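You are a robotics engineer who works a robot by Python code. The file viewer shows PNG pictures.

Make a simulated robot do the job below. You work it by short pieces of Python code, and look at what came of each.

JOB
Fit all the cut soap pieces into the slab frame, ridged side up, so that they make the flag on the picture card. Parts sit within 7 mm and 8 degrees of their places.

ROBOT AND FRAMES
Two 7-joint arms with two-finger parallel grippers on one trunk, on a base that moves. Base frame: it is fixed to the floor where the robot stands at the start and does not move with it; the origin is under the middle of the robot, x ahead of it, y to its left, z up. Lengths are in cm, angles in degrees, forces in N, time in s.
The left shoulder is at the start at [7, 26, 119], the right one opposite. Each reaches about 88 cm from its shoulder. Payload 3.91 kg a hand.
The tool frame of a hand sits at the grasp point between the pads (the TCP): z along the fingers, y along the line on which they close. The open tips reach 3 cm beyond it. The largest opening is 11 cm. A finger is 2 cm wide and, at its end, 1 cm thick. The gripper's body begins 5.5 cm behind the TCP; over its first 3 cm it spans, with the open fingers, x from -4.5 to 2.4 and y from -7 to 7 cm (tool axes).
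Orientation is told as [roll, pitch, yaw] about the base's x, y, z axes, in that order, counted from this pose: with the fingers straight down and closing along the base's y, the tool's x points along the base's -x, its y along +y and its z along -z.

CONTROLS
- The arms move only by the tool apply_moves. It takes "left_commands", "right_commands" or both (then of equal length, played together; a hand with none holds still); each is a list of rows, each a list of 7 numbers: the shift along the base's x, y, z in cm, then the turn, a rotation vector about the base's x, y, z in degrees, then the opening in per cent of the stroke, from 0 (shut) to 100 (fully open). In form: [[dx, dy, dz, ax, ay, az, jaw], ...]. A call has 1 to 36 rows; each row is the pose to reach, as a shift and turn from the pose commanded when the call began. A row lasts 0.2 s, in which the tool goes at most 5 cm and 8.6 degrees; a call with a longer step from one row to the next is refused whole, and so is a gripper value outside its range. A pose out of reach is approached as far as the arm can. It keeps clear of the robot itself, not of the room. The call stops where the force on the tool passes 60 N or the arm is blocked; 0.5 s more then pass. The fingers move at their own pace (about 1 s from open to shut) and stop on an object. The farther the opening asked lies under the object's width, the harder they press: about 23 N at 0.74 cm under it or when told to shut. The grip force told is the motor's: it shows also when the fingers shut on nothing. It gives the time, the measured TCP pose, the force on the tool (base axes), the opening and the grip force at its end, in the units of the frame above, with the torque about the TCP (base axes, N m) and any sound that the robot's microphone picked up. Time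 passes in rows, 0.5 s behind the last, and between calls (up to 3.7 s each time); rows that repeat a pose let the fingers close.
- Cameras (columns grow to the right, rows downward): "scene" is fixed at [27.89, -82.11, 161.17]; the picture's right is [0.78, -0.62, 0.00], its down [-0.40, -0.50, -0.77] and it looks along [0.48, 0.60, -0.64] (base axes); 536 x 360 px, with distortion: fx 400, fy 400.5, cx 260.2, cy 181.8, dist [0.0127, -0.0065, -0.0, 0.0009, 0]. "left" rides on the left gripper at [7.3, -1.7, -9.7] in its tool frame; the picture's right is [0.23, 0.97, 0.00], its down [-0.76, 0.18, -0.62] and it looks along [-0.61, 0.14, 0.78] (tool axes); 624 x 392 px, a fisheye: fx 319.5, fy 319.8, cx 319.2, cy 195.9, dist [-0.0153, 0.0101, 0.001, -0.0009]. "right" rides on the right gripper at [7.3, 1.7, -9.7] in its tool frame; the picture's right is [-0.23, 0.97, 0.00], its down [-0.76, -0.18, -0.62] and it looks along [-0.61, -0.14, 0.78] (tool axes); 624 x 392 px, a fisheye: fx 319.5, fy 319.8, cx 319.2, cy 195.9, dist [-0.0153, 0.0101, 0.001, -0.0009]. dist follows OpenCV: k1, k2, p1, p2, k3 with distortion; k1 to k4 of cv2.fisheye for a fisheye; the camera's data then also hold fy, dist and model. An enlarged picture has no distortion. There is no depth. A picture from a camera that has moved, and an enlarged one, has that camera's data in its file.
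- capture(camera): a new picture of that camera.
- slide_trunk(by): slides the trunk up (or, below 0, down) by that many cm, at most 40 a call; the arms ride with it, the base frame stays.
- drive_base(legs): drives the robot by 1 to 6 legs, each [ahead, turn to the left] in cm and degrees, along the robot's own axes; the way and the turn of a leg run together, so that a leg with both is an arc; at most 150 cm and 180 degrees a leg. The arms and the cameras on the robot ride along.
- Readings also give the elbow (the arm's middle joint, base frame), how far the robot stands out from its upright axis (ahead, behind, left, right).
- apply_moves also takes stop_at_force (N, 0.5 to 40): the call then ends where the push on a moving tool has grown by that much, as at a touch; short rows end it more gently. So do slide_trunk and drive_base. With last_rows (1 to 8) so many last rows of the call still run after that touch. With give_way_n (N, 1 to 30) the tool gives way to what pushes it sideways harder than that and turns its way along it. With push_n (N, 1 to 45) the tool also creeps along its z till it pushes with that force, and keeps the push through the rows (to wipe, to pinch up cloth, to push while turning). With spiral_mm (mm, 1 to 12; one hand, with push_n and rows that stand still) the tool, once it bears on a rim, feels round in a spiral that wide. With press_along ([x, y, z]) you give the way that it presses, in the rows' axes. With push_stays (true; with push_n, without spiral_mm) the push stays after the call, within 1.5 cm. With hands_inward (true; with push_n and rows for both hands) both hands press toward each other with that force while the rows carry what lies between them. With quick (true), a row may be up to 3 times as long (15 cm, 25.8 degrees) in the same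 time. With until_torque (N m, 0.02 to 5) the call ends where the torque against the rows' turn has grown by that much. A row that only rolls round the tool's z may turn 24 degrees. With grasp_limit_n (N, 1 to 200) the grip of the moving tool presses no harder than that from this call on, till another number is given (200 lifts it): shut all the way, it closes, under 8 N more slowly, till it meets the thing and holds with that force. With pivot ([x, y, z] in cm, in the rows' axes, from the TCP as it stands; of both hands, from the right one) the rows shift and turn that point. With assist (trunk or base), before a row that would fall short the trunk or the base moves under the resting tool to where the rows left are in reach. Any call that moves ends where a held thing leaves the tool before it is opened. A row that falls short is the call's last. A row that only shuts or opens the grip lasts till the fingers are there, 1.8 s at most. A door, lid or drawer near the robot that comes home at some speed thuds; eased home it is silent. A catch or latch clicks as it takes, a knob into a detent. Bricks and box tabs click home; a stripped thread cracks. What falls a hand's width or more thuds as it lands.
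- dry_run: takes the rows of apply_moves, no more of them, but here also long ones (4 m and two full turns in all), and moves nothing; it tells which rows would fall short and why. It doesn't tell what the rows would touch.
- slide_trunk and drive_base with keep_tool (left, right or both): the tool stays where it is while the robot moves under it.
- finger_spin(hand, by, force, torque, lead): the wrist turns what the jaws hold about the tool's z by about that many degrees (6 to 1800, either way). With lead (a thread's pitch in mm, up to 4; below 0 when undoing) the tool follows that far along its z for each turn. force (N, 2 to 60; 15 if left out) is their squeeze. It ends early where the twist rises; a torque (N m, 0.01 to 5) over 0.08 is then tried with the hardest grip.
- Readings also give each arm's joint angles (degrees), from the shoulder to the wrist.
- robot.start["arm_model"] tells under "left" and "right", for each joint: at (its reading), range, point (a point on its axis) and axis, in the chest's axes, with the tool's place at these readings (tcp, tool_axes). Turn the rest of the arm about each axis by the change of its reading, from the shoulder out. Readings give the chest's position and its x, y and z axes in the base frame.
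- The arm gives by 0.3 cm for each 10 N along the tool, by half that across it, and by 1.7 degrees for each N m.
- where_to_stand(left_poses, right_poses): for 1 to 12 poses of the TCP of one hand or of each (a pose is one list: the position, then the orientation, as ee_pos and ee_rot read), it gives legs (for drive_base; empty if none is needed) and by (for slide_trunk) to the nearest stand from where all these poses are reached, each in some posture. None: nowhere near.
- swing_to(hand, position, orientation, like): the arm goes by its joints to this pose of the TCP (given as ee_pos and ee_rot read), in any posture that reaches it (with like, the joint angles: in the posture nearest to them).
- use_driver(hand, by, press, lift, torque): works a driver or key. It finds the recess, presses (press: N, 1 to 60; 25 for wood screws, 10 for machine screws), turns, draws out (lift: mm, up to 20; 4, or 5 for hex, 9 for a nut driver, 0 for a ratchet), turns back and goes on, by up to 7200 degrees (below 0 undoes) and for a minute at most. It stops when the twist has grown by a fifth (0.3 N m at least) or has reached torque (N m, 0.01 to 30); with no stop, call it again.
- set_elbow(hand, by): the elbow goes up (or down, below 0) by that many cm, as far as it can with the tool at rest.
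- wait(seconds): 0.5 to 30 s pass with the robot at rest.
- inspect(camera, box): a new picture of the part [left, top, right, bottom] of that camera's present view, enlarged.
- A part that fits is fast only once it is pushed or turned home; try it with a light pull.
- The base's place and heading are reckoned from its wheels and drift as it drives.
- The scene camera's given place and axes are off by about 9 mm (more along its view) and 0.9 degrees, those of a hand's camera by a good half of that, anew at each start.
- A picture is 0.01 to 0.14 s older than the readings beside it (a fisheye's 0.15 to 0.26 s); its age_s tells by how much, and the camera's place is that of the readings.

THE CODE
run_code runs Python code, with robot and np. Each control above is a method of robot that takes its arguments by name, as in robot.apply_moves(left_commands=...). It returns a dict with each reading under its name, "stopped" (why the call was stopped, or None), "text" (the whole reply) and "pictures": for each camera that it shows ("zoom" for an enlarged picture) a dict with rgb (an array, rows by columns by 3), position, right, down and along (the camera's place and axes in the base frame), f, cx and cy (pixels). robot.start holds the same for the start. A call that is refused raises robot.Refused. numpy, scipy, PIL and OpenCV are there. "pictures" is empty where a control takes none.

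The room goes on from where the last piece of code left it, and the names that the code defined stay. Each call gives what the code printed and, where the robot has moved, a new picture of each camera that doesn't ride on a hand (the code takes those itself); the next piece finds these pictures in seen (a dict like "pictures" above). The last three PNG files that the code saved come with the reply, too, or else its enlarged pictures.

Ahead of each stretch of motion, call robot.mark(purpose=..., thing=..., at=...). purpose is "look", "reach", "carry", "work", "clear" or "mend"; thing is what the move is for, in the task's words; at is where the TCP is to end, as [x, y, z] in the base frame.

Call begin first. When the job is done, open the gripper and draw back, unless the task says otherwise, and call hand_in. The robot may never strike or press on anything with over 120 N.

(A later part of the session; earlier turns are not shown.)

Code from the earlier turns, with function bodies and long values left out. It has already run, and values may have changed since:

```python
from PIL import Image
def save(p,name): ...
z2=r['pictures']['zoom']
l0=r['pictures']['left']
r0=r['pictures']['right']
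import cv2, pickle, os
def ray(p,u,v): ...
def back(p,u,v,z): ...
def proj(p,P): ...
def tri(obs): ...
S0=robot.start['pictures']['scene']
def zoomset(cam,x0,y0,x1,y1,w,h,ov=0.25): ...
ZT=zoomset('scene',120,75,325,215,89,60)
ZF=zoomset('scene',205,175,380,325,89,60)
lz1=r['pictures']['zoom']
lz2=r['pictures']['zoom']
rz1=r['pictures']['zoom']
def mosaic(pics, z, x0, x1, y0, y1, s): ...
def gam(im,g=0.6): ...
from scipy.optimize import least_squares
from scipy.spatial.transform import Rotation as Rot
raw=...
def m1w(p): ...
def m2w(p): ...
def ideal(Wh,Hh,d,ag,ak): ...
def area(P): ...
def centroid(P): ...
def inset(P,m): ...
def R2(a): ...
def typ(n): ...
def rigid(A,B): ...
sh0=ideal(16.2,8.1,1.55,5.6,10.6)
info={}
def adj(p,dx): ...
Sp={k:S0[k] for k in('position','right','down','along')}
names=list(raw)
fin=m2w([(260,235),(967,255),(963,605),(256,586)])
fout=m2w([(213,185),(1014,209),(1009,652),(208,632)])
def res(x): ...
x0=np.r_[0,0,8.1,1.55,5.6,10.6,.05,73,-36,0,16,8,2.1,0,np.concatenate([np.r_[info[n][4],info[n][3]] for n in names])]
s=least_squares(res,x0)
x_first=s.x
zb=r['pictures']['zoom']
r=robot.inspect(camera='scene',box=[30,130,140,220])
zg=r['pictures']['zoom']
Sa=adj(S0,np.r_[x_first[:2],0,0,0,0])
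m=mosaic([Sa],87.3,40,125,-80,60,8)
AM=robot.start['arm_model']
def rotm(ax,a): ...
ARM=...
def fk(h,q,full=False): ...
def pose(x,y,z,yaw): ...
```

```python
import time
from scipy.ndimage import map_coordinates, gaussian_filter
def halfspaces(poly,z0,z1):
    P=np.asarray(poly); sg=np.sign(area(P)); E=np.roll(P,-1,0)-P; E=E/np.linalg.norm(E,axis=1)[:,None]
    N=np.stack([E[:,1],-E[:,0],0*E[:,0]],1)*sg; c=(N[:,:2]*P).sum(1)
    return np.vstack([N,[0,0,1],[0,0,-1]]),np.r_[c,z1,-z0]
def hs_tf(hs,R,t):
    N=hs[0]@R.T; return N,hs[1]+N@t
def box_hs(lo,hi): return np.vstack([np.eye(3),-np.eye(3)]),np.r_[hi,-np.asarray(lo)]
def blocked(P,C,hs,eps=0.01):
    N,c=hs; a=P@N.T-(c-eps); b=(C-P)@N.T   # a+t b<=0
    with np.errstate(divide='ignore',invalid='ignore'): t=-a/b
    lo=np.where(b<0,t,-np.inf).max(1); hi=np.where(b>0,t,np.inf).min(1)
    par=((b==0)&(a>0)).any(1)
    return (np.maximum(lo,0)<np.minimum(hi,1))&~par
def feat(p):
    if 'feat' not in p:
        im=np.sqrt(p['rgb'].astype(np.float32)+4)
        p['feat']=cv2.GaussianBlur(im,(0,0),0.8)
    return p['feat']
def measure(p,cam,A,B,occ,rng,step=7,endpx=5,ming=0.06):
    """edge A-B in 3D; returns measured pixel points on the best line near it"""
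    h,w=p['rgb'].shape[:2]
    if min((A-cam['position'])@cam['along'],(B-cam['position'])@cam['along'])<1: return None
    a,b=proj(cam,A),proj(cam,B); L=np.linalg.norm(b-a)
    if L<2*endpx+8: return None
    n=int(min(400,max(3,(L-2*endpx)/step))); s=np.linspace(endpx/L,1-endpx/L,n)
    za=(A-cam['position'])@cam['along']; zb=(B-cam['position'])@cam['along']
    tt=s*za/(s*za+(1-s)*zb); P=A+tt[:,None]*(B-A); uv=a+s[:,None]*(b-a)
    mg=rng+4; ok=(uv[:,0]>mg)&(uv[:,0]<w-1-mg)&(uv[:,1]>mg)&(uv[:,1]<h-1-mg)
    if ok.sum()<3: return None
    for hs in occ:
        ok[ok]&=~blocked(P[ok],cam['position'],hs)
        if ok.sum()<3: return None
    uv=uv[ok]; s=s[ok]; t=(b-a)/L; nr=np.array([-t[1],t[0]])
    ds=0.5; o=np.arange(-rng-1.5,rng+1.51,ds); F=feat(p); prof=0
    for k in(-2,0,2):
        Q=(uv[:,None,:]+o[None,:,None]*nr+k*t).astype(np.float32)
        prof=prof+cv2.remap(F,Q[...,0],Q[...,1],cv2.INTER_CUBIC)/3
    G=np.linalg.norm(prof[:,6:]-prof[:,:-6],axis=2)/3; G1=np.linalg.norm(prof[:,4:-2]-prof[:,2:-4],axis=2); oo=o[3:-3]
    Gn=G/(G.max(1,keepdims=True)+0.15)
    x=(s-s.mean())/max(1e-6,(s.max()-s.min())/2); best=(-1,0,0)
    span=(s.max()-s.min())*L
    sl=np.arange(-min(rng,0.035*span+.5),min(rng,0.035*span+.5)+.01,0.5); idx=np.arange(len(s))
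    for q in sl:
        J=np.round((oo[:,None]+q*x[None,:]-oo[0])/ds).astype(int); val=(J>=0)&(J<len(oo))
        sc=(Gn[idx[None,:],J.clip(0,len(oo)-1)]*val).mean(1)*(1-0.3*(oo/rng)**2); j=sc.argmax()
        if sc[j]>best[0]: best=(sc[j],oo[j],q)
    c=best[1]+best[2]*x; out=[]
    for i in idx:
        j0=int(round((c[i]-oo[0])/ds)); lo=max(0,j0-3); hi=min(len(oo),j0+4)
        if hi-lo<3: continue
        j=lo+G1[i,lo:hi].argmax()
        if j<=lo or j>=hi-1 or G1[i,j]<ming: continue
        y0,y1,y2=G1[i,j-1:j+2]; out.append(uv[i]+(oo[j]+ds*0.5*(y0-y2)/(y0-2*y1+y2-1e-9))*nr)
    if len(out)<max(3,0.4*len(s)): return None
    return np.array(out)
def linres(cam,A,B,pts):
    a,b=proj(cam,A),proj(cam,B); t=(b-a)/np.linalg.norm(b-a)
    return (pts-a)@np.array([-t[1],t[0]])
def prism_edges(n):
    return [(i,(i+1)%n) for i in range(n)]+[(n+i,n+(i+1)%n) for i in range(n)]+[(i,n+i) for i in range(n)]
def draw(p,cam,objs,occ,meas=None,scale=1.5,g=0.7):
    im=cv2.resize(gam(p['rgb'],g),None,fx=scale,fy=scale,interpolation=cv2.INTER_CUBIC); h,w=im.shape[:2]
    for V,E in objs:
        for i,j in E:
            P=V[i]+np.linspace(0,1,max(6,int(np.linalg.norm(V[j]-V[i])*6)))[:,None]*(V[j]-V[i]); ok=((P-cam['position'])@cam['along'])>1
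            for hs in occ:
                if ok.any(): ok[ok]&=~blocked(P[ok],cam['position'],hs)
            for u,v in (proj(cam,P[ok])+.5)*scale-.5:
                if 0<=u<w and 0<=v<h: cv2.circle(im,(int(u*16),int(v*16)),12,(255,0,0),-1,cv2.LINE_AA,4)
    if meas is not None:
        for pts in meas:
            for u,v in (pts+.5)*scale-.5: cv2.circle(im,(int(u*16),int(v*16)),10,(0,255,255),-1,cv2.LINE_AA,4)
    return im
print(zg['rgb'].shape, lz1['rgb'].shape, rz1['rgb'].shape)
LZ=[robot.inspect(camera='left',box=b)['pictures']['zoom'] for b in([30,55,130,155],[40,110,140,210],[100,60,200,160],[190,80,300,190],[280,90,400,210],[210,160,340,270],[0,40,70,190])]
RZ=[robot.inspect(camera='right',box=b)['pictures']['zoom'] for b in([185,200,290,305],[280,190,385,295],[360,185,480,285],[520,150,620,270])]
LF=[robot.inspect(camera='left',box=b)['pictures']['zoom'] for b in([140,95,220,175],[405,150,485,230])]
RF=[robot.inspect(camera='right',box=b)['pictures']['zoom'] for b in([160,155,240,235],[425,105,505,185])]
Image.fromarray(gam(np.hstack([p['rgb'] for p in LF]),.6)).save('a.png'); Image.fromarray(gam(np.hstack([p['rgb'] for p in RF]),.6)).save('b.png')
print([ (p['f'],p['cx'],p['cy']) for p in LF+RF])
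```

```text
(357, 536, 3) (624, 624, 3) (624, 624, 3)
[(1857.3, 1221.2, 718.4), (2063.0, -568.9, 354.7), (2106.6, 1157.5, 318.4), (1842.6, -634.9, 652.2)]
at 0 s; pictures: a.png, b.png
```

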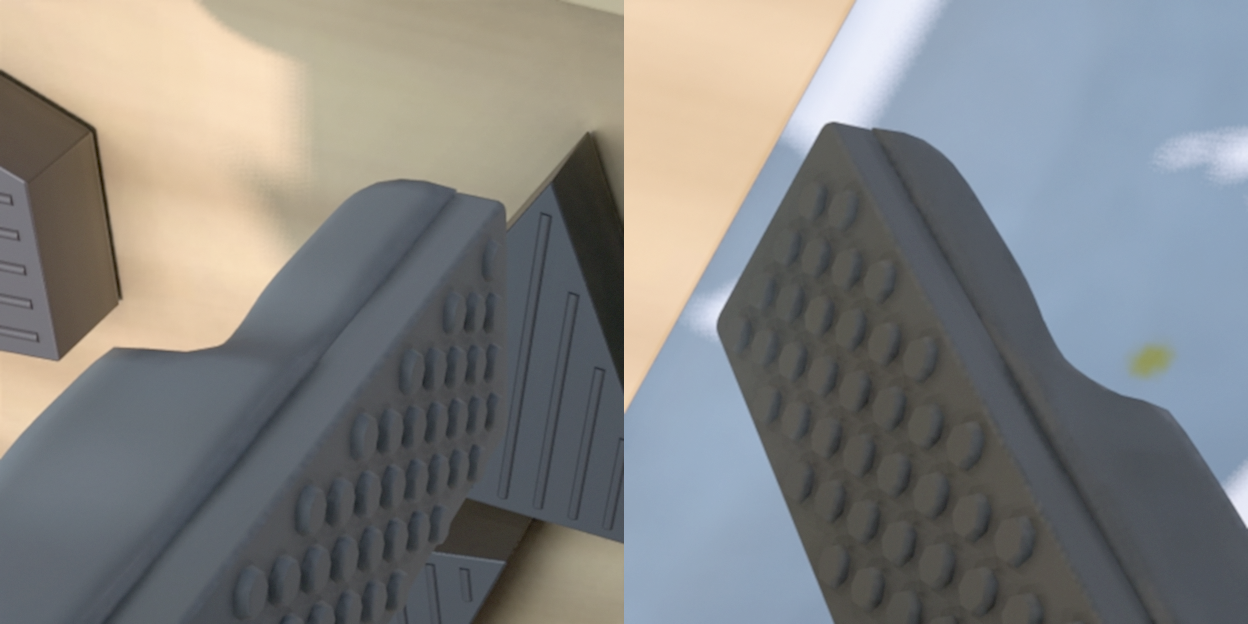

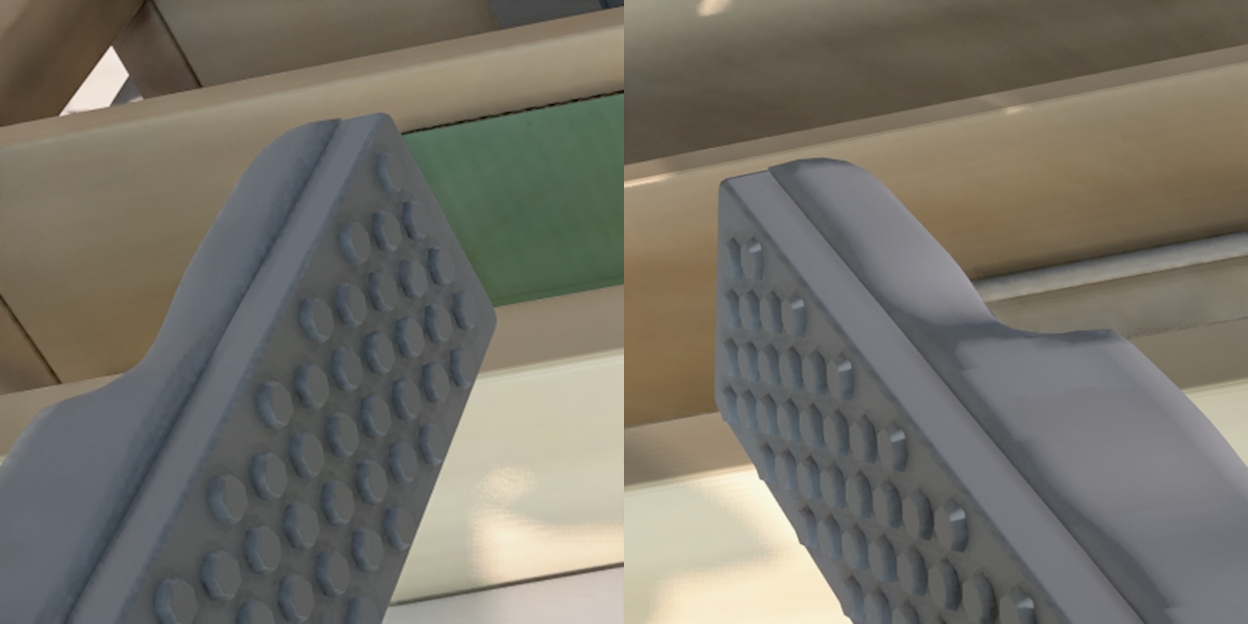

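```python
from scipy.sparse import lil_matrix
MOUNT={}
for h,sg in(('left',-1),('right',1)):
    p=l0 if h=='left' else r0
    al=np.array([-0.6070,-0.1422*sg,0.7818]); al/=np.linalg.norm(al); ri=np.array([al[1],-al[0],0]); ri/=np.linalg.norm(ri); dn=np.cross(al,ri)
    MOUNT[h]=(np.array([ri,dn,al]).T,np.array([7.25,1.7*sg,-9.7])); print(MOUNT[h][0].T.round(4))
R0=np.diag([-1.,1,-1])
def toolR(rpy): return Rot.from_euler('xyz',rpy,degrees=True).as_matrix()@R0
def camRt(p):
    R=np.array([p['right'],p['down'],p['along']]).T; U,_,Vt=np.linalg.svd(R); return U@Vt,np.asarray(p['position'],float)
def tool_of(p,h):
    R,t=camRt(p); Rt=R@MOUNT[h][0].T; return Rt,t-Rt@MOUNT[h][1]
for h,p in(('left',l0),('right',r0)):
    R,t=tool_of(p,h); print(t.round(2),Rot.from_matrix(R@R0).as_euler('xyz',degrees=True).round(2))
def mkcam(p,R,t): return dict(position=t,right=R[:,0],down=R[:,1],along=R[:,2],f=p['f'],cx=p['cx'],cy=p['cy'],fy=p.get('fy',p['f']),dist=p.get('dist'),model=p.get('model'))
def rv(v): return Rot.from_rotvec(np.radians(v)).as_matrix()
def handcam(p,h,dm,T=None):
    Rt,tt=T if T is not None else tool_of(p,h)
    return mkcam(p,Rt@rv(dm[:3])@MOUNT[h][0],tt+Rt@(MOUNT[h][1]+dm[3:6]))
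def scenecam(p,d):
    R,t=camRt(p); return mkcam(p,rv(d[:3])@R,t+d[3:6])
def shape(n,sp):
    A=inset(np.array(ideal(*sp[:5])[typ(n)])*[1,info[n][1]],sp[5]); return A-centroid(A)
def pverts(n,sp,q,zt,hp):
    P=shape(n,sp)@R2(q[2]).T+q[:2]; k=len(P)
    return np.vstack([np.c_[P,np.full(k,zt)],np.c_[P,np.full(k,zt-hp)]])
def fverts(f):
    fx,fy,fa,fw,fh,ft,zt,zf,z0=f; o=[]
    for t,za,zb_ in((0,zt,zf),(ft,zt,z0)):
        A=np.array([(fh+t,fw+t),(fh+t,-fw-t),(-fh-t,-fw-t),(-fh-t,fw+t)])@R2(fa).T+[fx,fy]
        o+=[np.c_[A,np.full(4,za)],np.c_[A,np.full(4,zb_)]]
    return np.vstack(o)
FE=prism_edges(4)+[(a+8,b+8) for a,b in prism_edges(4)]
def frame_occ(V): return [halfspaces(V[[i,(i+1)%4,8+(i+1)%4,8+i],:2],V[12,2],V[0,2]) for i in range(4)]
def prism_occ(V): k=len(V)//2; return halfspaces(V[:k,:2],V[k,2],V[0,2])
# point fit first
Lp=[('GQ3',(436,929),lz2,(160,103)),('GQ3',(314,865),lz2,(275,195)),('GQ3',(314,784),lz2,(258,268)),('GQ3',(437,788),lz2,(140,244)),
('GQ2',(268,870),lz2,(324,197)),('GQ2',(125,855),lz2,(455,241)),('GQ2',(201,747),lz2,(357,318)),('GQ2',(283,758),lz2,(284,295)),
('GT4',(1102,918),lz1,(168,232)),('GT4',(1090,760),lz1,(232,347)),('GT4',(1011,765),lz1,(289,354)),('GT3',(1100,542),lz1,(281,460)),('GT3',(1020,542),lz1,(330,468)),
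('KQ4',(862,895),lz1,(368,290)),('KQ4',(861,757),lz1,(394,378)),('KQ4',(740,755),lz1,(473,392)),('KQ1',(572,456),lz2,(0,0))][:-1]
Rp=[('GT4',(1102,918),rz1,(510,287)),('GT4',(1090,760),rz1,(530,370)),('GT4',(1011,765),rz1,(576,361))]
Fp=[(8,lz1,'left',(155,443)),(11,rz1,'right',(384,297))]
padpts=[('left',LF[0],(503,199),(1,-1)),('left',LF[1],(208,119),(1,1)),('left',LF[1],(91,324),(-1,1)),
        ('right',RF[0],(389,111),(1,-1)),('right',RF[0],(498,319),(-1,-1)),('right',RF[1],(96,181),(1,1)),('right',RF[1],(91,408),(-1,1))]
def unpack(x): return dict(s=x[0:6],left=x[6:12],right=x[12:18],sp=x[18:24],zt=x[24],hp=x[25],f=x[26:35],pad=x[35:38],q={n:x[38+3*i:41+3*i] for i,n in enumerate(names)})
def priors(u): return np.r_[u['s'][:3]/.6,u['s'][3:]/.7,u['left'][:3]/.33,u['left'][3:]/.33,u['right'][:3]/.33,u['right'][3:]/.33,(u['pad']-[1,0,3])/[.1,.05,.05]]
def res(x):
    u=unpack(x); cam=scenecam(Sp,u['s']); out=[priors(u),[(u['hp']-2.5)*10,(u['f'][6]-u['f'][7]-1.5)*10,(u['f'][6]-u['f'][8]-2.7)*10,(u['zt']-u['f'][6]-.4)*2,(u['sp'][0]-2*u['sp'][1])*10]]; V={}
    for n in names:
        V[n]=pverts(n,u['sp'],u['q'][n],u['zt'],u['hp']); k=len(V[n])//2
        out.append((proj(cam,V[n][:k])-proj(Sp,m1w(raw[n])[info[n][2]])).ravel())
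    FV=fverts(u['f']); out.append((proj(cam,FV[[0,1,2,3,8,9,10,11]])-proj(Sp,np.vstack([fin,fout]))).ravel())
    for h,L in(('left',Lp),('right',Rp)):
        for n,c,p,uv in L:
            j=list(info[n][2]).index(raw[n].index(c)); out.append((proj(handcam(p,h,u[h]),V[n][j])-uv)/2)
    for j,p,h,uv in Fp: out.append((proj(handcam(p,h,u[h]),FV[j])-uv)/2)
    for h,p,uv,(a,b) in padpts:
        out.append((proj(handcam(p,h,u[h],(np.eye(3),np.zeros(3))),np.array([a*u['pad'][0],b*(5.5+u['pad'][1]),u['pad'][2]]))-uv)/4)
    return np.concatenate(out)
x0=np.r_[x_first[:2],np.zeros(16),15.64,7.82,1.468,5.31,10.25,.086,89,2.5,71.3,-38,-.9,15.6,7.8,2.08,88.6,87.1,85.9,1,0,3,x_first[14:]]
s=least_squares(res,x0); u=unpack(s.x); xB=s.x
for k,v in u.items():
    if k!='q': print(k,np.round(v,3))
print(np.sqrt(np.mean(s.fun**2)), s.fun[-56:].round(1))
```

```text
[[ 0.2281  0.9736  0.    ]
 [-0.7612  0.1783 -0.6235]
 [-0.607   0.1422  0.7818]]
[[-0.2281  0.9736  0.    ]
 [-0.7612 -0.1783 -0.6235]
 [-0.607  -0.1422  0.7818]]
[ 57.21  27.16 110.55] [ 0.02 -0.02 -0.04]
[ 35.66 -15.1  113.2 ] [ 0.01  0.   -0.05]
s [-1.074  0.588  0.741 -0.542 -0.728 -0.102]
left [ 0.152  0.21  -0.086  0.08  -0.004  0.01 ]
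right [-0.135  0.191 -0.236  0.363 -0.115  0.134]
sp [16.194  8.072  1.51   5.501 10.614  0.082]
zt 87.629
hp 2.5
f [ 71.923 -36.432  -0.208  16.21    8.092   2.16   87.384  85.884  84.684]
pad [ 0.965 -0.003  2.996]
0.772824909737874 [-1.3  2.1 -0.4  0.4  0.2 -0.4  0.9 -1.  -1.2  0.2  0.1 -0.1  0.8 -0.5
  0.6  0.1 -0.2 -0.4 -0.1 -0.3 -0.2  0.  -0.1  0.2 -0.2 -0.1  0.2 -1.2
  0.2 -0.3  0.8  0.1  2.5  6.9 -0.7 -2.3  0.2 -2.6  0.2  0.3 -1.5 -2.
 -0.1  0.4 -0.3 -0.5  0.5  0.2 -0.5 -0.1  0.5  0.2 -0.2  0.1  0.1 -0.3]
at 0 s; pictures: none, as the robot has not moved
```

```python
def line2(pts):
    """robust line through pts -> two pseudo points, rms, n"""
    P=pts
    for it in range(3):
        c=P.mean(0); t=np.linalg.svd(P-c,full_matrices=False)[2][0]; nr=np.array([-t[1],t[0]]); r=(pts-c)@nr
        k=np.abs(r)<max(0.35,2.5*1.48*np.median(np.abs(r)))
        if k.sum()<3: break
        P=pts[k]
    c=P.mean(0); t=np.linalg.svd(P-c,full_matrices=False)[2][0]; s=(P-c)@t; r=(P-c)@np.array([-t[1],t[0]])
    return np.array([c-s.std()*t,c+s.std()*t]),r.std(),len(P)
def hand_occ(T,op,infl=0.12):
    o=[]
    for sg in(1,-1):
        for (x,y0,y1,z0,z1) in((1.0,0,1.05,0.3,3.0),(1.05,0,1.7,-4,0.6),(1.5,-.3,2.2,-5.6,-2.6)):
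            ys=sorted([sg*(op/2+y0-infl),sg*(op/2+y1+infl)])
            o.append(box_hs([-x-infl,ys[0],z0-infl],[x+infl,ys[1],z1+infl]))
    o.append(box_hs([-4.6,-7.2,-20],[2.6,7.2,-5.3]))
    return [hs_tf(b,*T) for b in o]
def gather(p,cam,objs,occ,rng,kinds=None):
    """objs: name->(V,E). returns list of (name,i,j,2 pts,weight), raw"""
    out=[];rawp=[]; h,w=p['rgb'].shape[:2]
    for n,(V,E) in objs.items():
        if ((V-cam['position'])@cam['along']).max()<1: continue
        if ((V-cam['position'])@cam['along']).min()>1:
            uv=proj(cam,V)
            if uv[:,0].max()<0 or uv[:,1].max()<0 or uv[:,0].min()>w or uv[:,1].min()>h: continue
        zmax=V[:,2].max()
        for i,j in E:
            k=len(V)//2 if n!='F' else 4
            kind='top' if (i//k)%2==0 and (j//k)%2==0 else 'bot' if (i//k)%2==1 and (j//k)%2==1 else 'ver'
            if kinds and kind not in kinds: continue
            pts=measure(p,cam,V[i],V[j],occ,rng)
            if pts is None: continue
            q,rms,m=line2(pts)
            if rms>0.9: continue
            sig=np.sqrt(0.25**2+(rms+.15)**2*4/m+1.0/m)*{'top':1,'ver':1.5,'bot':2.5}[kind]
            out.append((n,i,j,q,1/sig,kind)); rawp.append(pts)
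    return out,rawp
def eres(cam,ob,VV):
    if not ob: return np.zeros(0)
    a=proj(cam,np.array([VV[o[0]][o[1]] for o in ob])); b=proj(cam,np.array([VV[o[0]][o[2]] for o in ob]))
    t=b-a; t/=np.linalg.norm(t,axis=1)[:,None]; nr=np.stack([-t[:,1],t[:,0]],1)
    Q=np.array([o[3] for o in ob]); w=np.array([o[4] for o in ob])
    return (((Q-a[:,None,:])*nr[:,None,:]).sum(2)*w[:,None]).ravel()
def allV(u):
    VV={n:pverts(n,u['sp'],u['q'][n],u['zt'],u['hp']) for n in names}; VV['F']=fverts(u['f']); return VV
def objs_of(VV): return {n:(V,FE if n=='F' else prism_edges(len(V)//2)) for n,V in VV.items()}
def occ_of(VV): return [o for n,V in VV.items() for o in (frame_occ(V) if n=='F' else [prism_occ(V)])]
views=[(p,'s') for p in ZT+ZF]+[(p,'left') for p in LZ]+[(p,'right') for p in RZ]
for p,h in views:
    if h!='s': p['T']=tool_of(p,h)
def camof(p,h,u): return scenecam(p,u['s']) if h=='s' else handcam(p,h,u[h],p['T'])
x=xB.copy(); t0=time.time()
for rng in(8,4):
    u=unpack(x); VV=allV(u); O=objs_of(VV); occ=occ_of(VV); OB=[];RAW=[]
    for p,h in views:
        a,b=gather(p,camof(p,h,u),O,occ+(hand_occ(p['T'],11) if h!='s' else []),rng*(1 if h=='s' else 1.5)); OB.append(a); RAW.append(b)
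    def res(x):
        u=unpack(x); VV=allV(u); out=[priors(u)*.7]
        for (p,h),ob in zip(views,OB): out.append(eres(camof(p,h,u),ob,VV)*(1 if h=='s' else .4))
        for h,p,uv,(a,b) in padpts:
            out.append((proj(handcam(p,h,u[h],(np.eye(3),np.zeros(3))),np.array([a*u['pad'][0],b*(5.5+u['pad'][1]),u['pad'][2]]))-uv)/4)
        return np.concatenate(out)
    s=least_squares(res,x,loss='cauchy',f_scale=1.5,max_nfev=12); x=s.x
    print(rng,sum(map(len,OB)),np.median(np.abs(s.fun)),time.time()-t0)
u=unpack(x); xC=x.copy()
for k,v in u.items():
    if k!='q': print(k,np.round(v,3))
VV=allV(u); O=objs_of(VV); occ=occ_of(VV)
for nm,i in(('a.png',4),('b.png',10),('c.png',21)):
    p,h=views[i]; Image.fromarray(draw(p,camof(p,h,u),O.values(),occ+(hand_occ(p['T'],11) if h!='s' else []),RAW[i],2 if h=='s' else 1.5)).save(nm)
```

```text
8 561 0.3698455113669594 5.179833650588989
4 580 0.2698076161511353 10.960428476333618
s [-1.046  0.424  0.748 -0.399 -0.003 -0.516]
left [ 0.368  0.033 -0.142  0.093  0.048  0.053]
right [-0.57   0.292 -0.36   0.321 -0.248  0.143]
sp [16.01   8.007  1.498  5.506 10.512  0.046]
zt 88.006
hp 2.59
f [ 71.911 -36.014  -0.188  16.085   8.064   2.151  87.715  86.145  84.95 ]
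pad [ 0.957 -0.02   2.996]
at 0 s; pictures: a.png, b.png, c.png
```

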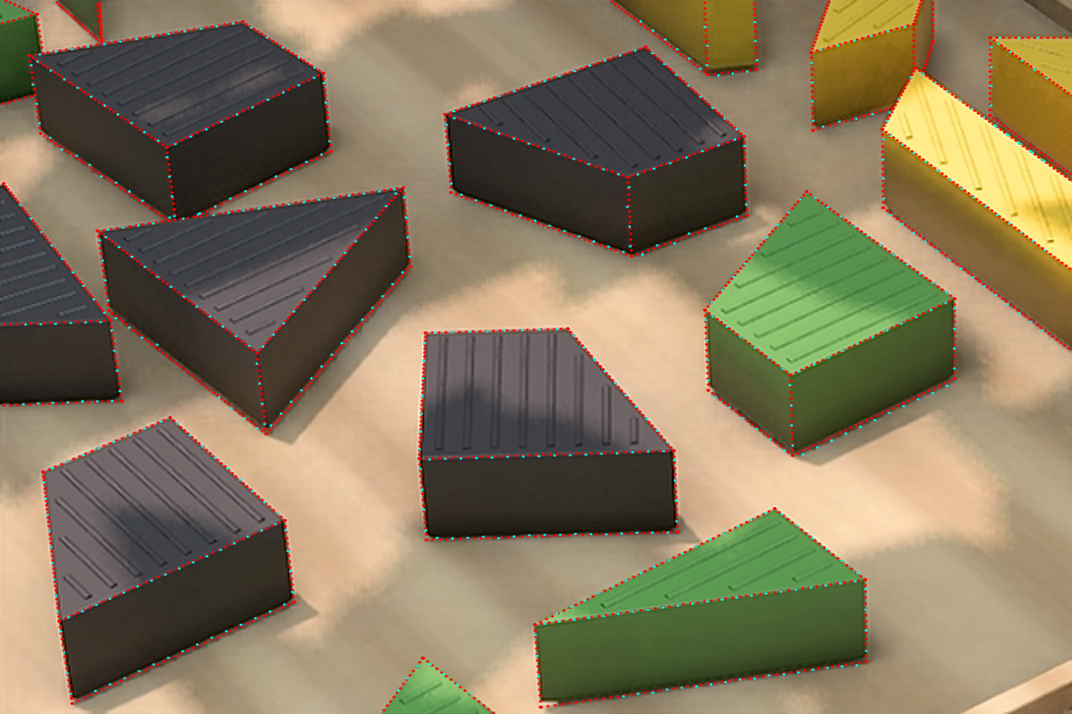

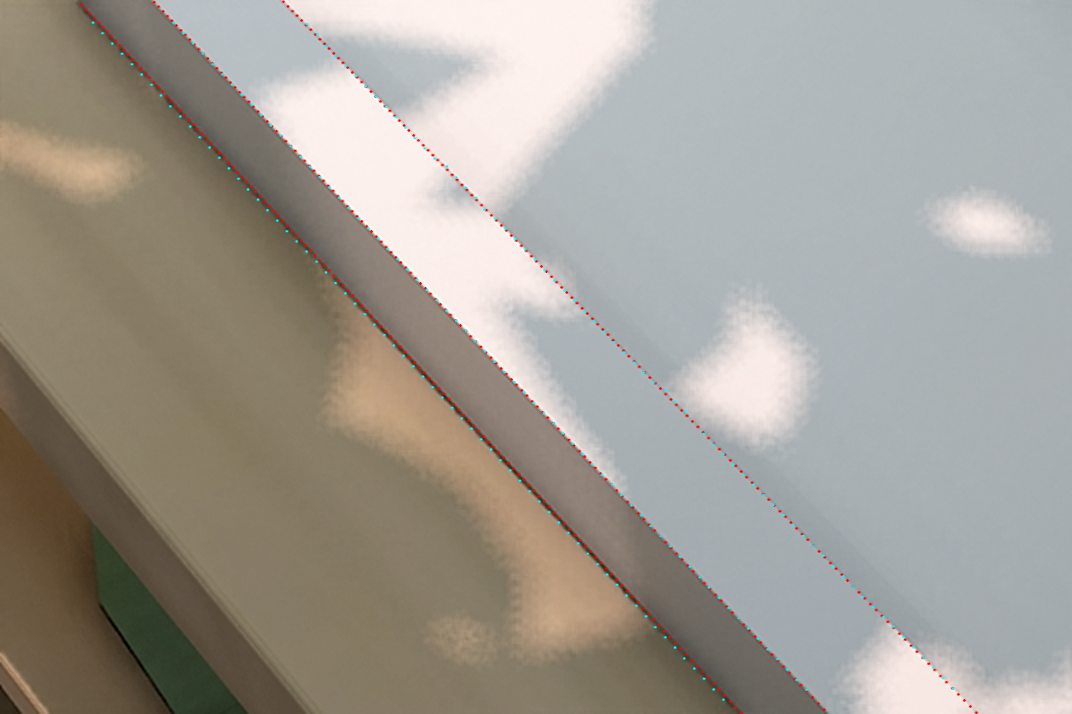

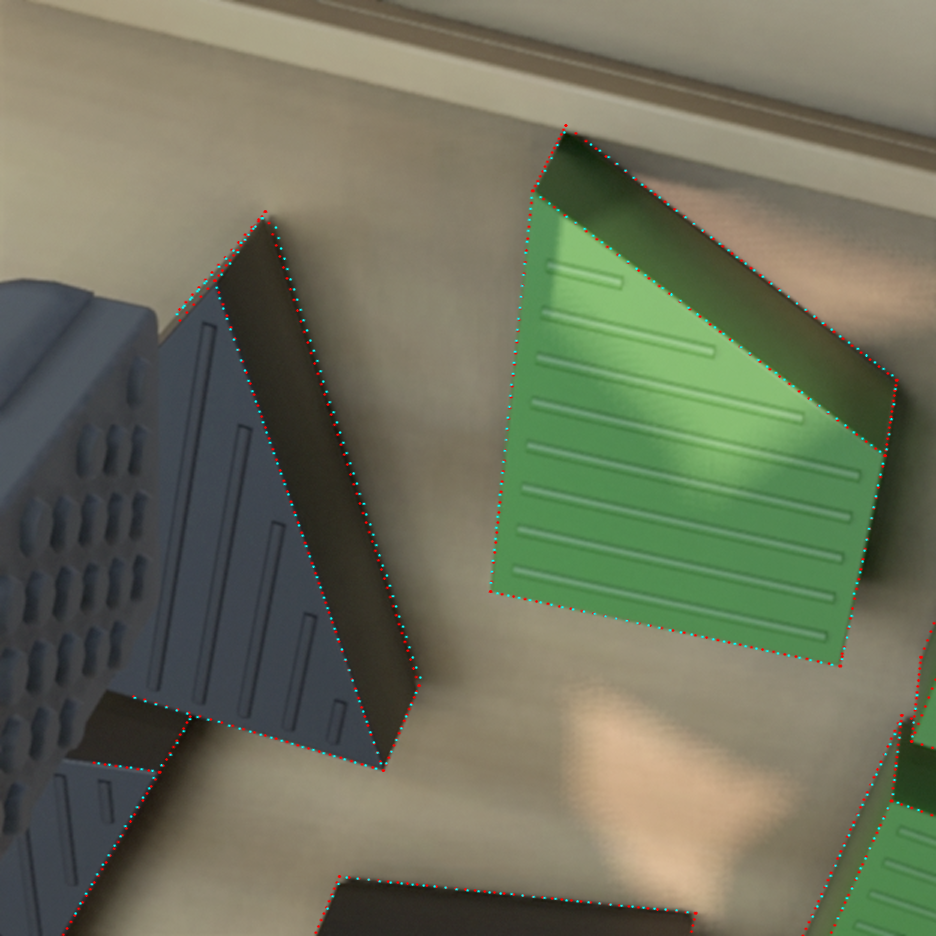

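```python
Sc=dict(scenecam(S0,u['s'])); Sc['rgb']=S0['rgb']
zs=[]
for b in([90,95,230,235],[180,220,330,360],[320,140,470,280],[400,200,520,320],[90,0,270,120]):
    p=robot.inspect(camera='scene',box=b)['pictures']['zoom']; c=scenecam(p,u['s']); c['rgb']=p['rgb']; zs.append(c)
m=mosaic([Sc]+zs,85,40,125,-80,60,8); im=gam(m).copy()
for xx in range(40,125,10): cv2.line(im,(0,int((125-xx)*8)),(im.shape[1],int((125-xx)*8)),(255,0,0),1); cv2.putText(im,str(xx),(2,int((125-xx)*8)-2),0,.5,(255,0,0))
for yy in range(-80,60,20): cv2.line(im,(int((60-yy)*8),0),(int((60-yy)*8),im.shape[0]),(255,0,0),1); cv2.putText(im,str(yy),(int((60-yy)*8)+2,12),0,.5,(255,0,0))
Image.fromarray(im).save('a.png')
c2=scenecam(z2,u['s'])
bl=back(c2,258,129,85);br=back(c2,416,243,85); print('card bottom',bl,br)
for z in(95,98,100,102,104): print(z,back(c2,315,21,z).round(1),back(c2,492,124,z).round(1))
cb=scenecam(zb,u['s'])
for z in(20,25,30): print(z,back(cb,np.array([0,100,170,230,280,322]),np.array([322,278,270,275,300,356]),z).round(1)[:,:2].tolist())
print(back(cb,405,106,0))
for n in names: print(n,info[n][1],u['q'][n].round(2))
```

```text
card bottom [ 88.99986711 -33.93534736  85.        ] [ 90.19775084 -59.70847127  85.        ]
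95 [103.3 -29.7  95. ] [104.6 -57.5  95. ]
98 [ 99.9 -32.1  98. ] [101.  -58.6  98. ]
100 [ 97.6 -33.7 100. ] [ 98.7 -59.3 100. ]
102 [ 95.3 -35.2 102. ] [ 96.3 -60.1 102. ]
104 [ 92.9 -36.8 104. ] [ 94.  -60.8 104. ]
20 [[-3.6, 27.5], [8.6, 25.9], [16.6, 21.2], [22.8, 15.4], [26.9, 7.7], [28.3, -2.9]]
25 [[-2.5, 23.6], [9.3, 22.0], [16.9, 17.5], [23.0, 11.9], [26.9, 4.5], [28.3, -5.7]]
30 [[-1.4, 19.8], [9.9, 18.2], [17.3, 13.8], [23.2, 8.5], [26.9, 1.3], [28.2, -8.5]]
[58.41924756 41.74299277  0.        ]
Y1 -1 [100.48  23.12 -63.98]
Y2 1 [  95.24   23.32 -117.11]
YD 1 [97.34 12.14 16.34]
Y3 -1 [100.24   0.23 -63.99]
Y4 1 [  95.03    0.29 -117.1 ]
GT1 1 [87.42 29.61 91.01]
GT2 -1 [ 82.18  32.4  -91.75]
GT3 -1 [  79.03   -6.27 -178.62]
GT4 1 [  69.11   -7.2  -175.62]
GQ1 1 [74.97 29.37 80.15]
GQ2 -1 [68.2  30.42 -7.22]
GQ3 -1 [67.09 23.22 89.44]
GQ4 1 [  87.95    1.93 -178.83]
KQ1 1 [88.25 12.14 85.13]
KQ2 -1 [  79.91   20.99 -173.89]
KQ3 1 [  79.07    2.66 -124.59]
KQ4 -1 [ 68.94   4.42 -89.29]
KT1 1 [  76.9    12.27 -176.41]
KT2 1 [70.44 15.96 -7.2 ]
at 0 s; pictures: a.png
```

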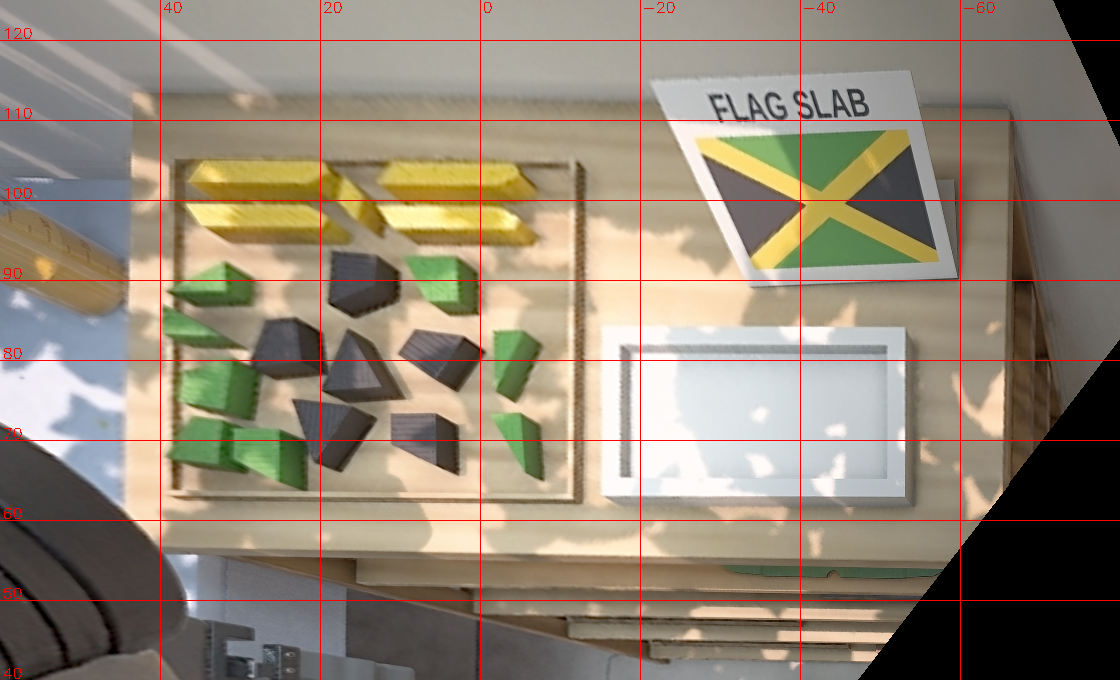

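```python
SP=np.array([16,8,1.5,5.5,10.5,0.05]); HP=2.6
def slot_poly(n,m=None): return inset(np.array(ideal(*SP[:5])[typ(n)])*[1,info[n][1]],SP[5] if m is None else m)
def grasp_local(n,alt=0):
    """grasp centre (rel. to centroid), closing direction angle, width"""
    P=slot_poly(n); c=centroid(P); mir=info[n][1]; t=typ(n)
    ax=np.array([2,mir])/5**.5
    if t=='YD' and alt: ax=np.array([2,-mir])/5**.5
    if t in('Y','YD','GT'):
        nr=np.array([-ax[1],ax[0]]); s=c@ax if t!='GT' else P[0]@ax+0.2
    else:
        nr=np.array([1.,0]); ax=np.array([0,1.]); s={'GQ':5.5*mir,'KQ':2.45*mir,'KT':0}[t]
    lo,hi=(P@nr).min(),(P@nr).max()
    return ax*s+nr*(lo+hi)/2-c,np.degrees(np.arctan2(nr[1],nr[0])),hi-lo
def wrap(a): return (a+180)%360-180
SIDE={'GT1':1,'GT4':-1,'GT2':-1,'GT3':1,'GQ1':1,'GQ4':-1,'GQ3':1,'GQ2':-1,'KQ1':1,'KQ3':-1,'KQ4':-1,'KQ2':1,'KT1':1,'KT2':-1,'Y1':-1,'Y3':1,'Y2':1,'Y4':-1,'YD':1}
def slot_pose(n,f,side=None):
    a=f[2]+90*(side or SIDE[n]); return np.r_[f[:2]+R2(a)@centroid(slot_poly(n)),a]
def tool_for(n,q,alt=0):
    g,a,w=grasp_local(n,alt); return q[:2]+R2(q[2])@g, wrap(q[2]+a-90)
def ik(h,p,R,q0,iters=60,k=0.3):
    m=ARM[h]; q=np.array(q0,float); mid=m['rg'].mean(1); half=(m['rg'][:,1]-m['rg'][:,0])/2
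    for it in range(iters):
        t,Rc,pts,axs=fk(h,q,True); e=np.r_[p-t,Rot.from_matrix(R@Rc.T).as_rotvec()*20]
        J=np.vstack([np.cross(axs,t-pts).T,axs.T*20]); z=(q-mid)/half
        W=1/(1+3*z**8)
        Jp=(W[:,None]*J.T)@np.linalg.inv((J*W)@J.T+.5*np.eye(6))
        dq=Jp@e+(np.eye(7)-Jp@J)@(-k*z**5*(it<iters-8))
        dq*=min(1,.25/(np.abs(dq).max()+1e-9)); q=np.clip(q+np.degrees(dq),m['rg'][:,0],m['rg'][:,1])
    t,Rc=fk(h,q); return q,np.linalg.norm(np.r_[p-t,Rot.from_matrix(R@Rc.T).as_rotvec()*20]),np.minimum(q-m['rg'][:,0],m['rg'][:,1]-q)
def chest_pose(st,p,yaw):
    bx,by,hd,cz=st; return np.r_[R2(-hd)@(np.array(p[:2])-[bx,by]),p[2]-cz],toolR([0,0,yaw-hd])
for n in names:
    a,ya=tool_for(n,u['q'][n]); b,yb=tool_for(n,slot_pose(n,u['f'])); print(n,a.round(1),round(ya),'->',b.round(1),round(yb),'rot',round(wrap(yb-ya)),'w',round(grasp_local(n)[2],2))
keyp=[(100.5,23),(100.2,0),(68,30),(69,-7),(82,32),(69,4),(74.5,-49.3),(69.5,-49.3),(66,-43),(69.5,-23),(78,-29)]
seeds=[[123,27,-115,85,-83,30,0],[60,30,-60,80,-50,-40,0],[40,10,0,80,0,-80,0],[90,40,-90,70,-70,0,0]]
for st in([22,-9.1,-45,128],[22,-9.1,-45,138],[22,-11.5,-55,119],[22,-11.5,-55,130],[22,-11.5,-55,140]):
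    print(st)
    for kp in keyp:
        row=[]
        for sd in seeds[:3]:
            best=None
            for yaw in(0,-90,-180):
                q,e,mg=ik('left',*chest_pose(st,[*kp,90.2],yaw),sd,40)
                if best is None or (e<.1,mg.min())>(best[1]<.1,best[2].min()): best=(q,e,mg,yaw)
            q,e,mg,yaw=best; row.append('%5.1f %3d %s y%d'%(e,mg.min(),q.round().astype(int).tolist(),yaw))
        print('  ',kp,' | '.join(row))
```

```text
-90 |   5.7   0 [-16, 57, -27, 143, 84, -115, 13] y0
   (74.5, -49.3)   0.0  13 [85, -10, -123, 29, -68, 25, 0] y-180 |   0.0  13 [59, -9, -2, 32, -66, -93, 120] y0 |   0.0  14 [62, -8, -8, 27, -70, -87, -55] y-180
   (69.5, -49.3)   0.0  15 [92, -8, -132, 53, -55, 25, -156] y0 |   0.0  14 [86, -6, -115, 46, -69, 14, 10] y-180 |   0.0   7 [42, -14, -19, 64, 10, -108, -32] y-90
   (66, -43)   0.0  24 [92, 3, -121, 79, -60, 8, -148] y0 |   0.0  17 [89, 5, -113, 77, -67, 4, 28] y-180 |   1.3   0 [31, -9, -23, 85, 9, -115, 61] y0
   (69.5, -23)   0.0  17 [90, 34, -116, 116, -66, -11, -145] y0 |   0.0  16 [89, 34, -115, 116, -67, -11, 35] y-180 |   8.0   0 [12, 1, -6, 119, 4, -115, 48] y0
   (78, -29)   0.0  16 [89, 31, -112, 92, -67, -2, 16] y-180 |   0.0  16 [89, 31, -112, 92, -67, -2, 16] y-180 |   3.8   0 [25, 1, -2, 98, 3, -115, 44] y0
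[22, -9.1, -45, 138]
   (100.5, 23)   0.0  29 [53, 67, -95, 33, -55, 23, -71] y-180 |   0.0  27 [52, 67, -93, 32, -56, 23, -73] y-180 |   0.0  31 [19, 45, 57, 38, -48, -83, -64] y-90
   (100.2, 0)   0.0  22 [65, 55, -95, 48, -62, 6, -49] y-180 |   0.0  21 [64, 55, -92, 48, -63, 4, -51] y-180 |   0.0  20 [30, 26, 43, 55, -47, -95, -46] y-90
   (68, 30)   0.0  10 [111, 134, -137, 107, -64, -23, 18] y-90 |   0.0  33 [-10, 98, -87, 110, 7, -13, -46] y-180 |   0.0   2 [-3, 2, 89, 110, 8, -112, -52] y0
   (69, -7)   0.0  19 [60, 57, -102, 121, -64, -33, 13] y-180 |   0.0  19 [60, 57, -102, 121, -64, -33, 13] y-180 |   0.0   2 [-8, -6, 23, 123, -7, -113, -153] y-180
   (82, 32)   0.0  51 [24, 95, -96, 87, -18, 8, -48] y-180 |   0.0  51 [2, 96, -77, 87, -15, 8, -46] y-180 |   0.0   8 [2, 19, 79, 87, 6, -107, -41] y0
   (69, 4)   0.0  18 [39, 75, -87, 125, -55, -35, -7] y-180 |   0.0  18 [31, 75, -77, 125, -57, -35, -7] y-180 |   0.0   2 [-17, 0, 28, 126, 22, -112, -92] y-90
   (74.5, -49.3)   6.1   0 [74, -16, -147, 19, -40, 46, -158] y0 |   0.0  14 [54, -9, -16, 24, -33, -76, -86] y-180 |   0.0  14 [54, -9, -15, 24, -33, -76, -87] y-180
   (69.5, -49.3)   0.0   6 [73, -16, -133, 22, -58, 27, 7] y-180 |   0.0  13 [54, -9, -23, 27, -54, -73, -61] y-180 |   0.0  13 [53, -9, -22, 29, -53, -75, -62] y-180
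   (66, -43)   0.0  18 [81, -1, -126, 66, -53, 6, -154] y0 |   0.0  17 [74, 3, -107, 61, -67, -6, 14] y-180 |   0.0  13 [28, -9, -27, 71, 26, -101, 48] y0
   (69.5, -23)   0.0  18 [72, 33, -108, 102, -65, -21, 22] y-180 |   0.0  18 [72, 33, -108, 102, -65, -21, 22] y-180 |   0.0   3 [5, -2, 0, 106, -6, -112, -129] y-180
   (78, -29)   0.0  19 [73, 28, -105, 78, -65, -10, 4] y-180 |   0.0  19 [73, 28, -105, 78, -65, -10, 4] y-180 |   0.0   8 [20, 0, 0, 86, 0, -106, -44] y-90
[22, -11.5, -55, 119]
   (100.5, 23)   0.0  29 [18, 104, -63, 63, -54, 31, -62] y-180 |   0.0  38 [10, 106, -62, 66, -45, 35, -56] y-180 |   2.4   0 [11, 48, 75, 71, 1, -115, -26] y0
   (100.2, 0)   0.0   1 [108, 85, -116, 76, -83, 3, 46] y-90 |   0.0   1 [108, 85, -115, 76, -83, 3, -44] y-180 |   7.1   0 [25, 33, 50, 89, 0, -115, -3] y0
   (68, 30)   0.0  13 [28, 134, -123, 121, -3, 6, 32] y-90 |   0.0  16 [21, 130, -125, 121, 6, 6, -56] y-180 |  18.5   0 [-22, 21, 107, 127, 16, -115, -59] y0
   (69, -7)   7.3   0 [114, 82, -125, 144, -82, -9, -142] y0 |  13.2   0 [124, 80, -138, 144, -79, -9, 172] y0 |  15.2   0 [-8, 75, -34, 144, 84, -115, 38] y0
   (82, 32)   0.0  17 [54, 129, -103, 96, -45, 18, -64] y-180 |   0.0  20 [34, 126, -106, 98, -22, 22, -54] y-180 |  10.2   0 [-7, 35, 102, 100, 1, -115, -45] y0
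   (69, 4)   7.3   0 [48, 113, -76, 144, -64, -15, -172] y0 |   6.0   0 [4, 121, -60, 144, -32, -22, 172] y0 |  15.2   0 [-62, 57, 24, 144, 84, -115, 9] y0
   (74.5, -49.3)   0.0  18 [104, 17, -126, 78, -61, 19, -154] y0 |   0.0  15 [100, 19, -117, 76, -69, 15, 22] y-180 |   6.1   0 [42, -3, -5, 85, 2, -115, 59] y0
   (69.5, -49.3)   0.0  20 [103, 16, -121, 85, -64, 15, -146] y0 |   0.0  16 [101, 17, -116, 84, -68, 13, 32] y-180 |   7.8   0 [39, -5, -9, 92, 2, -115, 64] y0
   (66, -43)   0.0  18 [103, 23, -117, 104, -66, 7, -135] y0 |   0.0  16 [103, 23, -116, 104, -67, 6, 45] y-180 |  13.1   0 [32, -4, -11, 110, 3, -115, 65] y0
   (69.5, -23)   0.0   6 [106, 51, -120, 137, -71, -5, 138] y-90 |   0.0   6 [106, 51, -120, 137, -71, -5, 138] y-90 |  17.9   0 [59, 55, -86, 144, 84, -115, 54] y0
   (78, -29)   0.0  14 [106, 50, -120, 114, -70, 2, -153] y0 |   0.0  12 [105, 50, -118, 114, -71, 2, 26] y-180 |  16.4   0 [28, 8, 11, 121, 2, -115, 41] y0
[22, -11.5, -55, 130]
   (100.5, 23)   0.0  37 [40, 92, -91, 54, -46, 29, -62] y-180 |   0.0  42 [8, 93, -63, 55, -42, 30, 32] y-90 |   0.0  10 [10, 44, 85, 58, -29, -104, -93] y-90
   (100.2, 0)   0.0  18 [67, 81, -92, 71, -65, 5, -44] y-180 |   0.0  17 [62, 81, -85, 70, -67, 3, -45] y-180 |   0.0   2 [19, 27, 52, 80, 1, -113, -3] y0
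   (68, 30)   0.0  10 [71, 136, -132, 112, -34, -5, -67] y-180 |   0.0  32 [-26, 101, -107, 112, 43, -6, -45] y-180 |   5.3   0 [-7, 11, 110, 113, 5, -115, -59] y0
   (69, -7)   0.0   3 [64, 78, -102, 141, -68, -32, 112] y-90 |   0.0   3 [64, 78, -102, 141, -69, -32, 112] y-90 |   3.7   0 [-19, 52, -25, 141, 81, -115, 24] y0
   (82, 32)   0.0  22 [83, 125, -122, 86, -52, 6, -72] y-180 |   0.0  42 [-9, 105, -103, 90, 23, 15, -33] y-180 |   1.2   0 [-6, 26, 99, 91, 4, -115, -47] y0
   (69, 4)   0.0   4 [32, 99, -90, 139, -40, -33, -11] y-180 |   0.0   4 [13, 99, -75, 139, -35, -33, -11] y-180 |   4.0   0 [-43, 36, 10, 141, 81, -115, -6] y0
   (74.5, -49.3)   0.0  16 [85, 17, -111, 65, -67, 5, 14] y-180 |   0.0  16 [85, 17, -111, 65, -67, 5, 14] y-180 |   0.0   3 [35, -2, -6, 76, 4, -111, -33] y-90
   (69.5, -49.3)   0.0  21 [90, 14, -123, 76, -58, 8, -151] y0 |   0.0  17 [85, 16, -112, 73, -67, 2, 24] y-180 |   0.0   0 [31, -5, -8, 83, -1, -114, -114] y-180
   (66, -43)   0.0  20 [88, 21, -116, 95, -63, -4, -142] y0 |   0.0  17 [86, 22, -113, 94, -66, -5, 37] y-180 |   3.0   0 [21, -2, -12, 100, 4, -115, 63] y0
   (69.5, -23)   0.0  15 [83, 51, -114, 126, -68, -20, -143] y0 |   0.0  15 [83, 51, -113, 126, -69, -20, 37] y-180 |   7.2   0 [1, 7, 5, 128, 10, -115, 42] y0
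   (78, -29)   0.0  16 [84, 50, -110, 104, -67, -10, 19] y-180 |   0.0  16 [84, 50, -110, 104, -67, -10, 19] y-180 |   4.6   0 [15, 5, 12, 109, 2, -115, 40] y0
[22, -11.5, -55, 140]
   (100.5, 23)   0.0  34 [25, 77, -92, 36, -31, 37, -54] y-180 |   0.0  29 [22, 75, -81, 32, -38, 36, -62] y-180 |   0.0  29 [3, 49, 77, 32, -38, -78, -79] y-90
   (100.2, 0)   0.0  30 [49, 71, -87, 57, -53, 8, -47] y-180 |   0.0  27 [44, 71, -76, 55, -57, 5, -51] y-180 |   0.0  19 [18, 28, 61, 61, -41, -95, -59] y-90
   (68, 30)   0.0   3 [101, 143, -139, 97, -49, -13, -82] y-180 |   0.0  40 [-25, 89, -97, 99, 33, -9, -40] y-180 |   0.0   7 [0, 8, 119, 100, -14, -108, -140] y-90
   (69, -7)   0.0  20 [35, 72, -86, 124, -53, -38, 3] y-180 |   0.0  20 [27, 72, -76, 124, -56, -39, 2] y-180 |   0.0   7 [-20, 0, 23, 124, 27, -108, -83] y-90
   (82, 32)   0.0  14 [122, 133, -129, 66, -69, -14, -97] y-180 |   0.0  47 [-18, 90, -92, 77, 20, 13, -30] y-180 |   0.0  14 [-6, 23, 94, 76, 23, -101, -61] y0
   (69, 4)   0.0  20 [16, 86, -87, 124, -24, -36, -21] y-180 |   0.0  20 [1, 86, -71, 124, -25, -36, 69] y-90 |   0.0   6 [-20, -6, 46, 124, 34, -108, -113] y-90
   (74.5, -49.3)   0.0  18 [70, 12, -101, 44, -65, -3, -2] y-180 |   0.0  23 [37, 0, 2, 54, -46, -91, 99] y0 |   0.0  24 [41, 3, -1, 48, -60, -87, -66] y-180
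   (69.5, -49.3)   0.0  18 [71, 12, -103, 56, -65, -6, 9] y-180 |   0.0  18 [70, 12, -102, 55, -66, -7, 9] y-180 |   0.0  19 [34, -4, 3, 60, -55, -96, -70] y-180
   (66, -43)   0.0  21 [77, 18, -120, 82, -55, -7, -150] y0 |   0.0  19 [71, 21, -105, 80, -65, -14, 23] y-180 |   0.0  10 [17, -2, -11, 87, 4, -104, -27] y-90
   (69.5, -23)   0.0  20 [61, 50, -101, 111, -64, -29, 21] y-180 |   0.0  20 [61, 50, -101, 111, -64, -29, 21] y-180 |   0.0   5 [-4, -4, 16, 114, -8, -109, -134] y-180
   (78, -29)   0.0  21 [65, 46, -99, 90, -63, -17, 6] y-180 |   0.0  21 [65, 46, -99, 90, -63, -17, 6] y-180 |   0.0   8 [10, 3, 13, 96, 1, -106, -49] y-90
at 0 s; pictures: none, as the robot has not moved
```

```python
pa=robot.inspect(camera='left',box=[440,0,624,184])['pictures']['zoom']; Image.fromarray(gam(pa['rgb'])).save('a.png')
pb=robot.inspect(camera='scene',box=[0,0,240,160])['pictures']['zoom']; Image.fromarray(gam(pb['rgb'])).resize((1072,714)).save('b.png')
for z in(70,75,80): print(z,back(l0,np.array([497.,470,575,600]),np.array([2.,60,20,85]),z).round(0).tolist(), back(Sc,np.array([0.,105]),np.array([190.,160]),z).round(0).tolist())
st=[23,-10.7,-50,136]
for n in names:
    a,ya=tool_for(n,u['q'][n]); b,yb=tool_for(n,slot_pose(n,u['f'])); o=[]
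    for pp in(a,b):
        q,e,mg=ik('left',*chest_pose(st,[*pp,90.2],-180),[70,50,-100,80,-60,0,0]); el=fk('left',q,True)[2][3]
        o.append('%s e%.1f el%s'%(q.round().astype(int).tolist(),e,np.r_[R2(st[2])@el[:2]+st[:2],el[2]+st[3]].round().tolist()))
    print(n,round(ya),round(yb),round(wrap(yb-ya)),*o)
```

```text
70 [[43.0, 54.0, 70.0], [55.0, 53.0, 70.0], [38.0, 71.0, 70.0], [46.0, 86.0, 70.0]] [[20.0, 49.0, 70.0], [54.0, 44.0, 70.0]]
75 [[44.0, 51.0, 75.0], [54.0, 50.0, 75.0], [39.0, 66.0, 75.0], [47.0, 80.0, 75.0]] [[21.0, 42.0, 75.0], [53.0, 37.0, 75.0]]
80 [[45.0, 48.0, 80.0], [54.0, 47.0, 80.0], [40.0, 62.0, 80.0], [47.0, 74.0, 80.0]] [[21.0, 35.0, 80.0], [51.0, 30.0, 80.0]]
Y1 -91 -117 -26 [36, 80, -80, 46, -51, 22, -68] e0.0 el[79.0, 20.0, 129.0] [77, 12, -109, 73, -66, -6, 22] e0.0 el[74.0, -24.0, 127.0]
Y2 -91 116 -153 [21, 90, -75, 69, -38, 17, -53] e0.0 el[78.0, 24.0, 133.0] [75, 34, -111, 109, -66, -21, 33] e0.0 el[82.0, -12.0, 126.0]
YD 43 116 73 [40, 82, -77, 70, -54, 6, -51] e0.0 el[80.0, 20.0, 130.0] [77, 26, -108, 88, -65, -11, 22] e0.0 el[80.0, -17.0, 127.0]
Y3 -91 63 154 [61, 69, -90, 63, -61, 3, -46] e0.0 el[83.0, 12.0, 128.0] [75, 40, -106, 97, -65, -15, 16] e0.0 el[83.0, -8.0, 127.0]
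Y4 -91 -64 27 [55, 75, -85, 80, -60, -4, -36] e0.0 el[82.0, 15.0, 129.0] [76, 14, -107, 58, -66, -1, 6] e0.0 el[75.0, -23.0, 126.0]
GT1 118 116 -1 [4, 98, -82, 84, -12, 14, -42] e0.0 el[77.0, 25.0, 138.0] [76, 29, -112, 108, -66, -21, 38] e0.0 el[81.0, -15.0, 126.0]
GT2 -118 -117 2 [-11, 98, -89, 85, 10, 13, -38] e0.0 el[77.0, 25.0, 138.0] [77, 13, -110, 81, -66, -9, 29] e0.0 el[75.0, -24.0, 127.0]
GT3 155 63 -92 [54, 73, -89, 111, -62, -21, -7] e0.0 el[82.0, 14.0, 128.0] [75, 38, -106, 90, -65, -12, 11] e0.0 el[83.0, -9.0, 127.0]
GT4 -149 -64 85 [55, 68, -97, 127, -64, -34, 12] e0.0 el[82.0, 12.0, 126.0] [76, 18, -106, 59, -66, -1, 3] e0.0 el[77.0, -21.0, 126.0]
GQ1 -10 0 10 [-13, 100, -90, 103, 13, -2, -41] e0.0 el[77.0, 24.0, 140.0] [76, 25, -111, 100, -66, -17, 34] e0.0 el[80.0, -17.0, 127.0]
GQ2 -97 180 -83 [-21, 98, -94, 109, 25, -10, -45] e0.0 el[77.0, 25.0, 138.0] [77, 19, -110, 89, -66, -12, 30] e0.0 el[77.0, -21.0, 127.0]
GQ3 -1 0 0 [-15, 99, -89, 120, 15, -20, -45] e0.0 el[77.0, 24.0, 139.0] [76, 32, -106, 85, -65, -10, 12] e0.0 el[82.0, -13.0, 127.0]
GQ4 91 180 89 [43, 81, -78, 99, -56, -11, -27] e0.0 el[80.0, 19.0, 130.0] [77, 24, -107, 73, -65, -5, 9] e0.0 el[79.0, -18.0, 127.0]
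KQ1 -5 0 5 [27, 91, -74, 95, -43, -3, -37] e0.0 el[78.0, 24.0, 134.0] [73, 42, -109, 114, -66, -24, 29] e0.0 el[83.0, -6.0, 126.0]
KQ2 96 0 -96 [5, 100, -82, 105, -14, -5, -37] e0.0 el[76.0, 25.0, 140.0] [73, 46, -106, 107, -65, -20, 19] e0.0 el[84.0, -4.0, 127.0]
KQ3 145 180 34 [31, 85, -75, 116, -51, -21, -18] e0.0 el[79.0, 22.0, 131.0] [75, 3, -107, 40, -68, 3, 0] e0.0 el[70.0, -28.0, 126.0]
KQ4 -179 180 -1 [18, 86, -74, 131, -44, -37, -12] e0.0 el[78.0, 23.0, 131.0] [76, 4, -107, 53, -67, 0, 11] e0.0 el[71.0, -28.0, 126.0]
KT1 94 0 -94 [15, 96, -77, 115, -29, -16, -29] e0.0 el[77.0, 25.0, 137.0] [75, 35, -108, 101, -65, -17, 24] e0.0 el[82.0, -11.0, 127.0]
KT2 -97 180 -83 [-3, 98, -82, 125, -6, -27, -36] e0.0 el[77.0, 25.0, 138.0] [77, 16, -108, 71, -66, -5, 16] e0.0 el[76.0, -22.0, 127.0]
at 0 s; pictures: a.png, b.png
```

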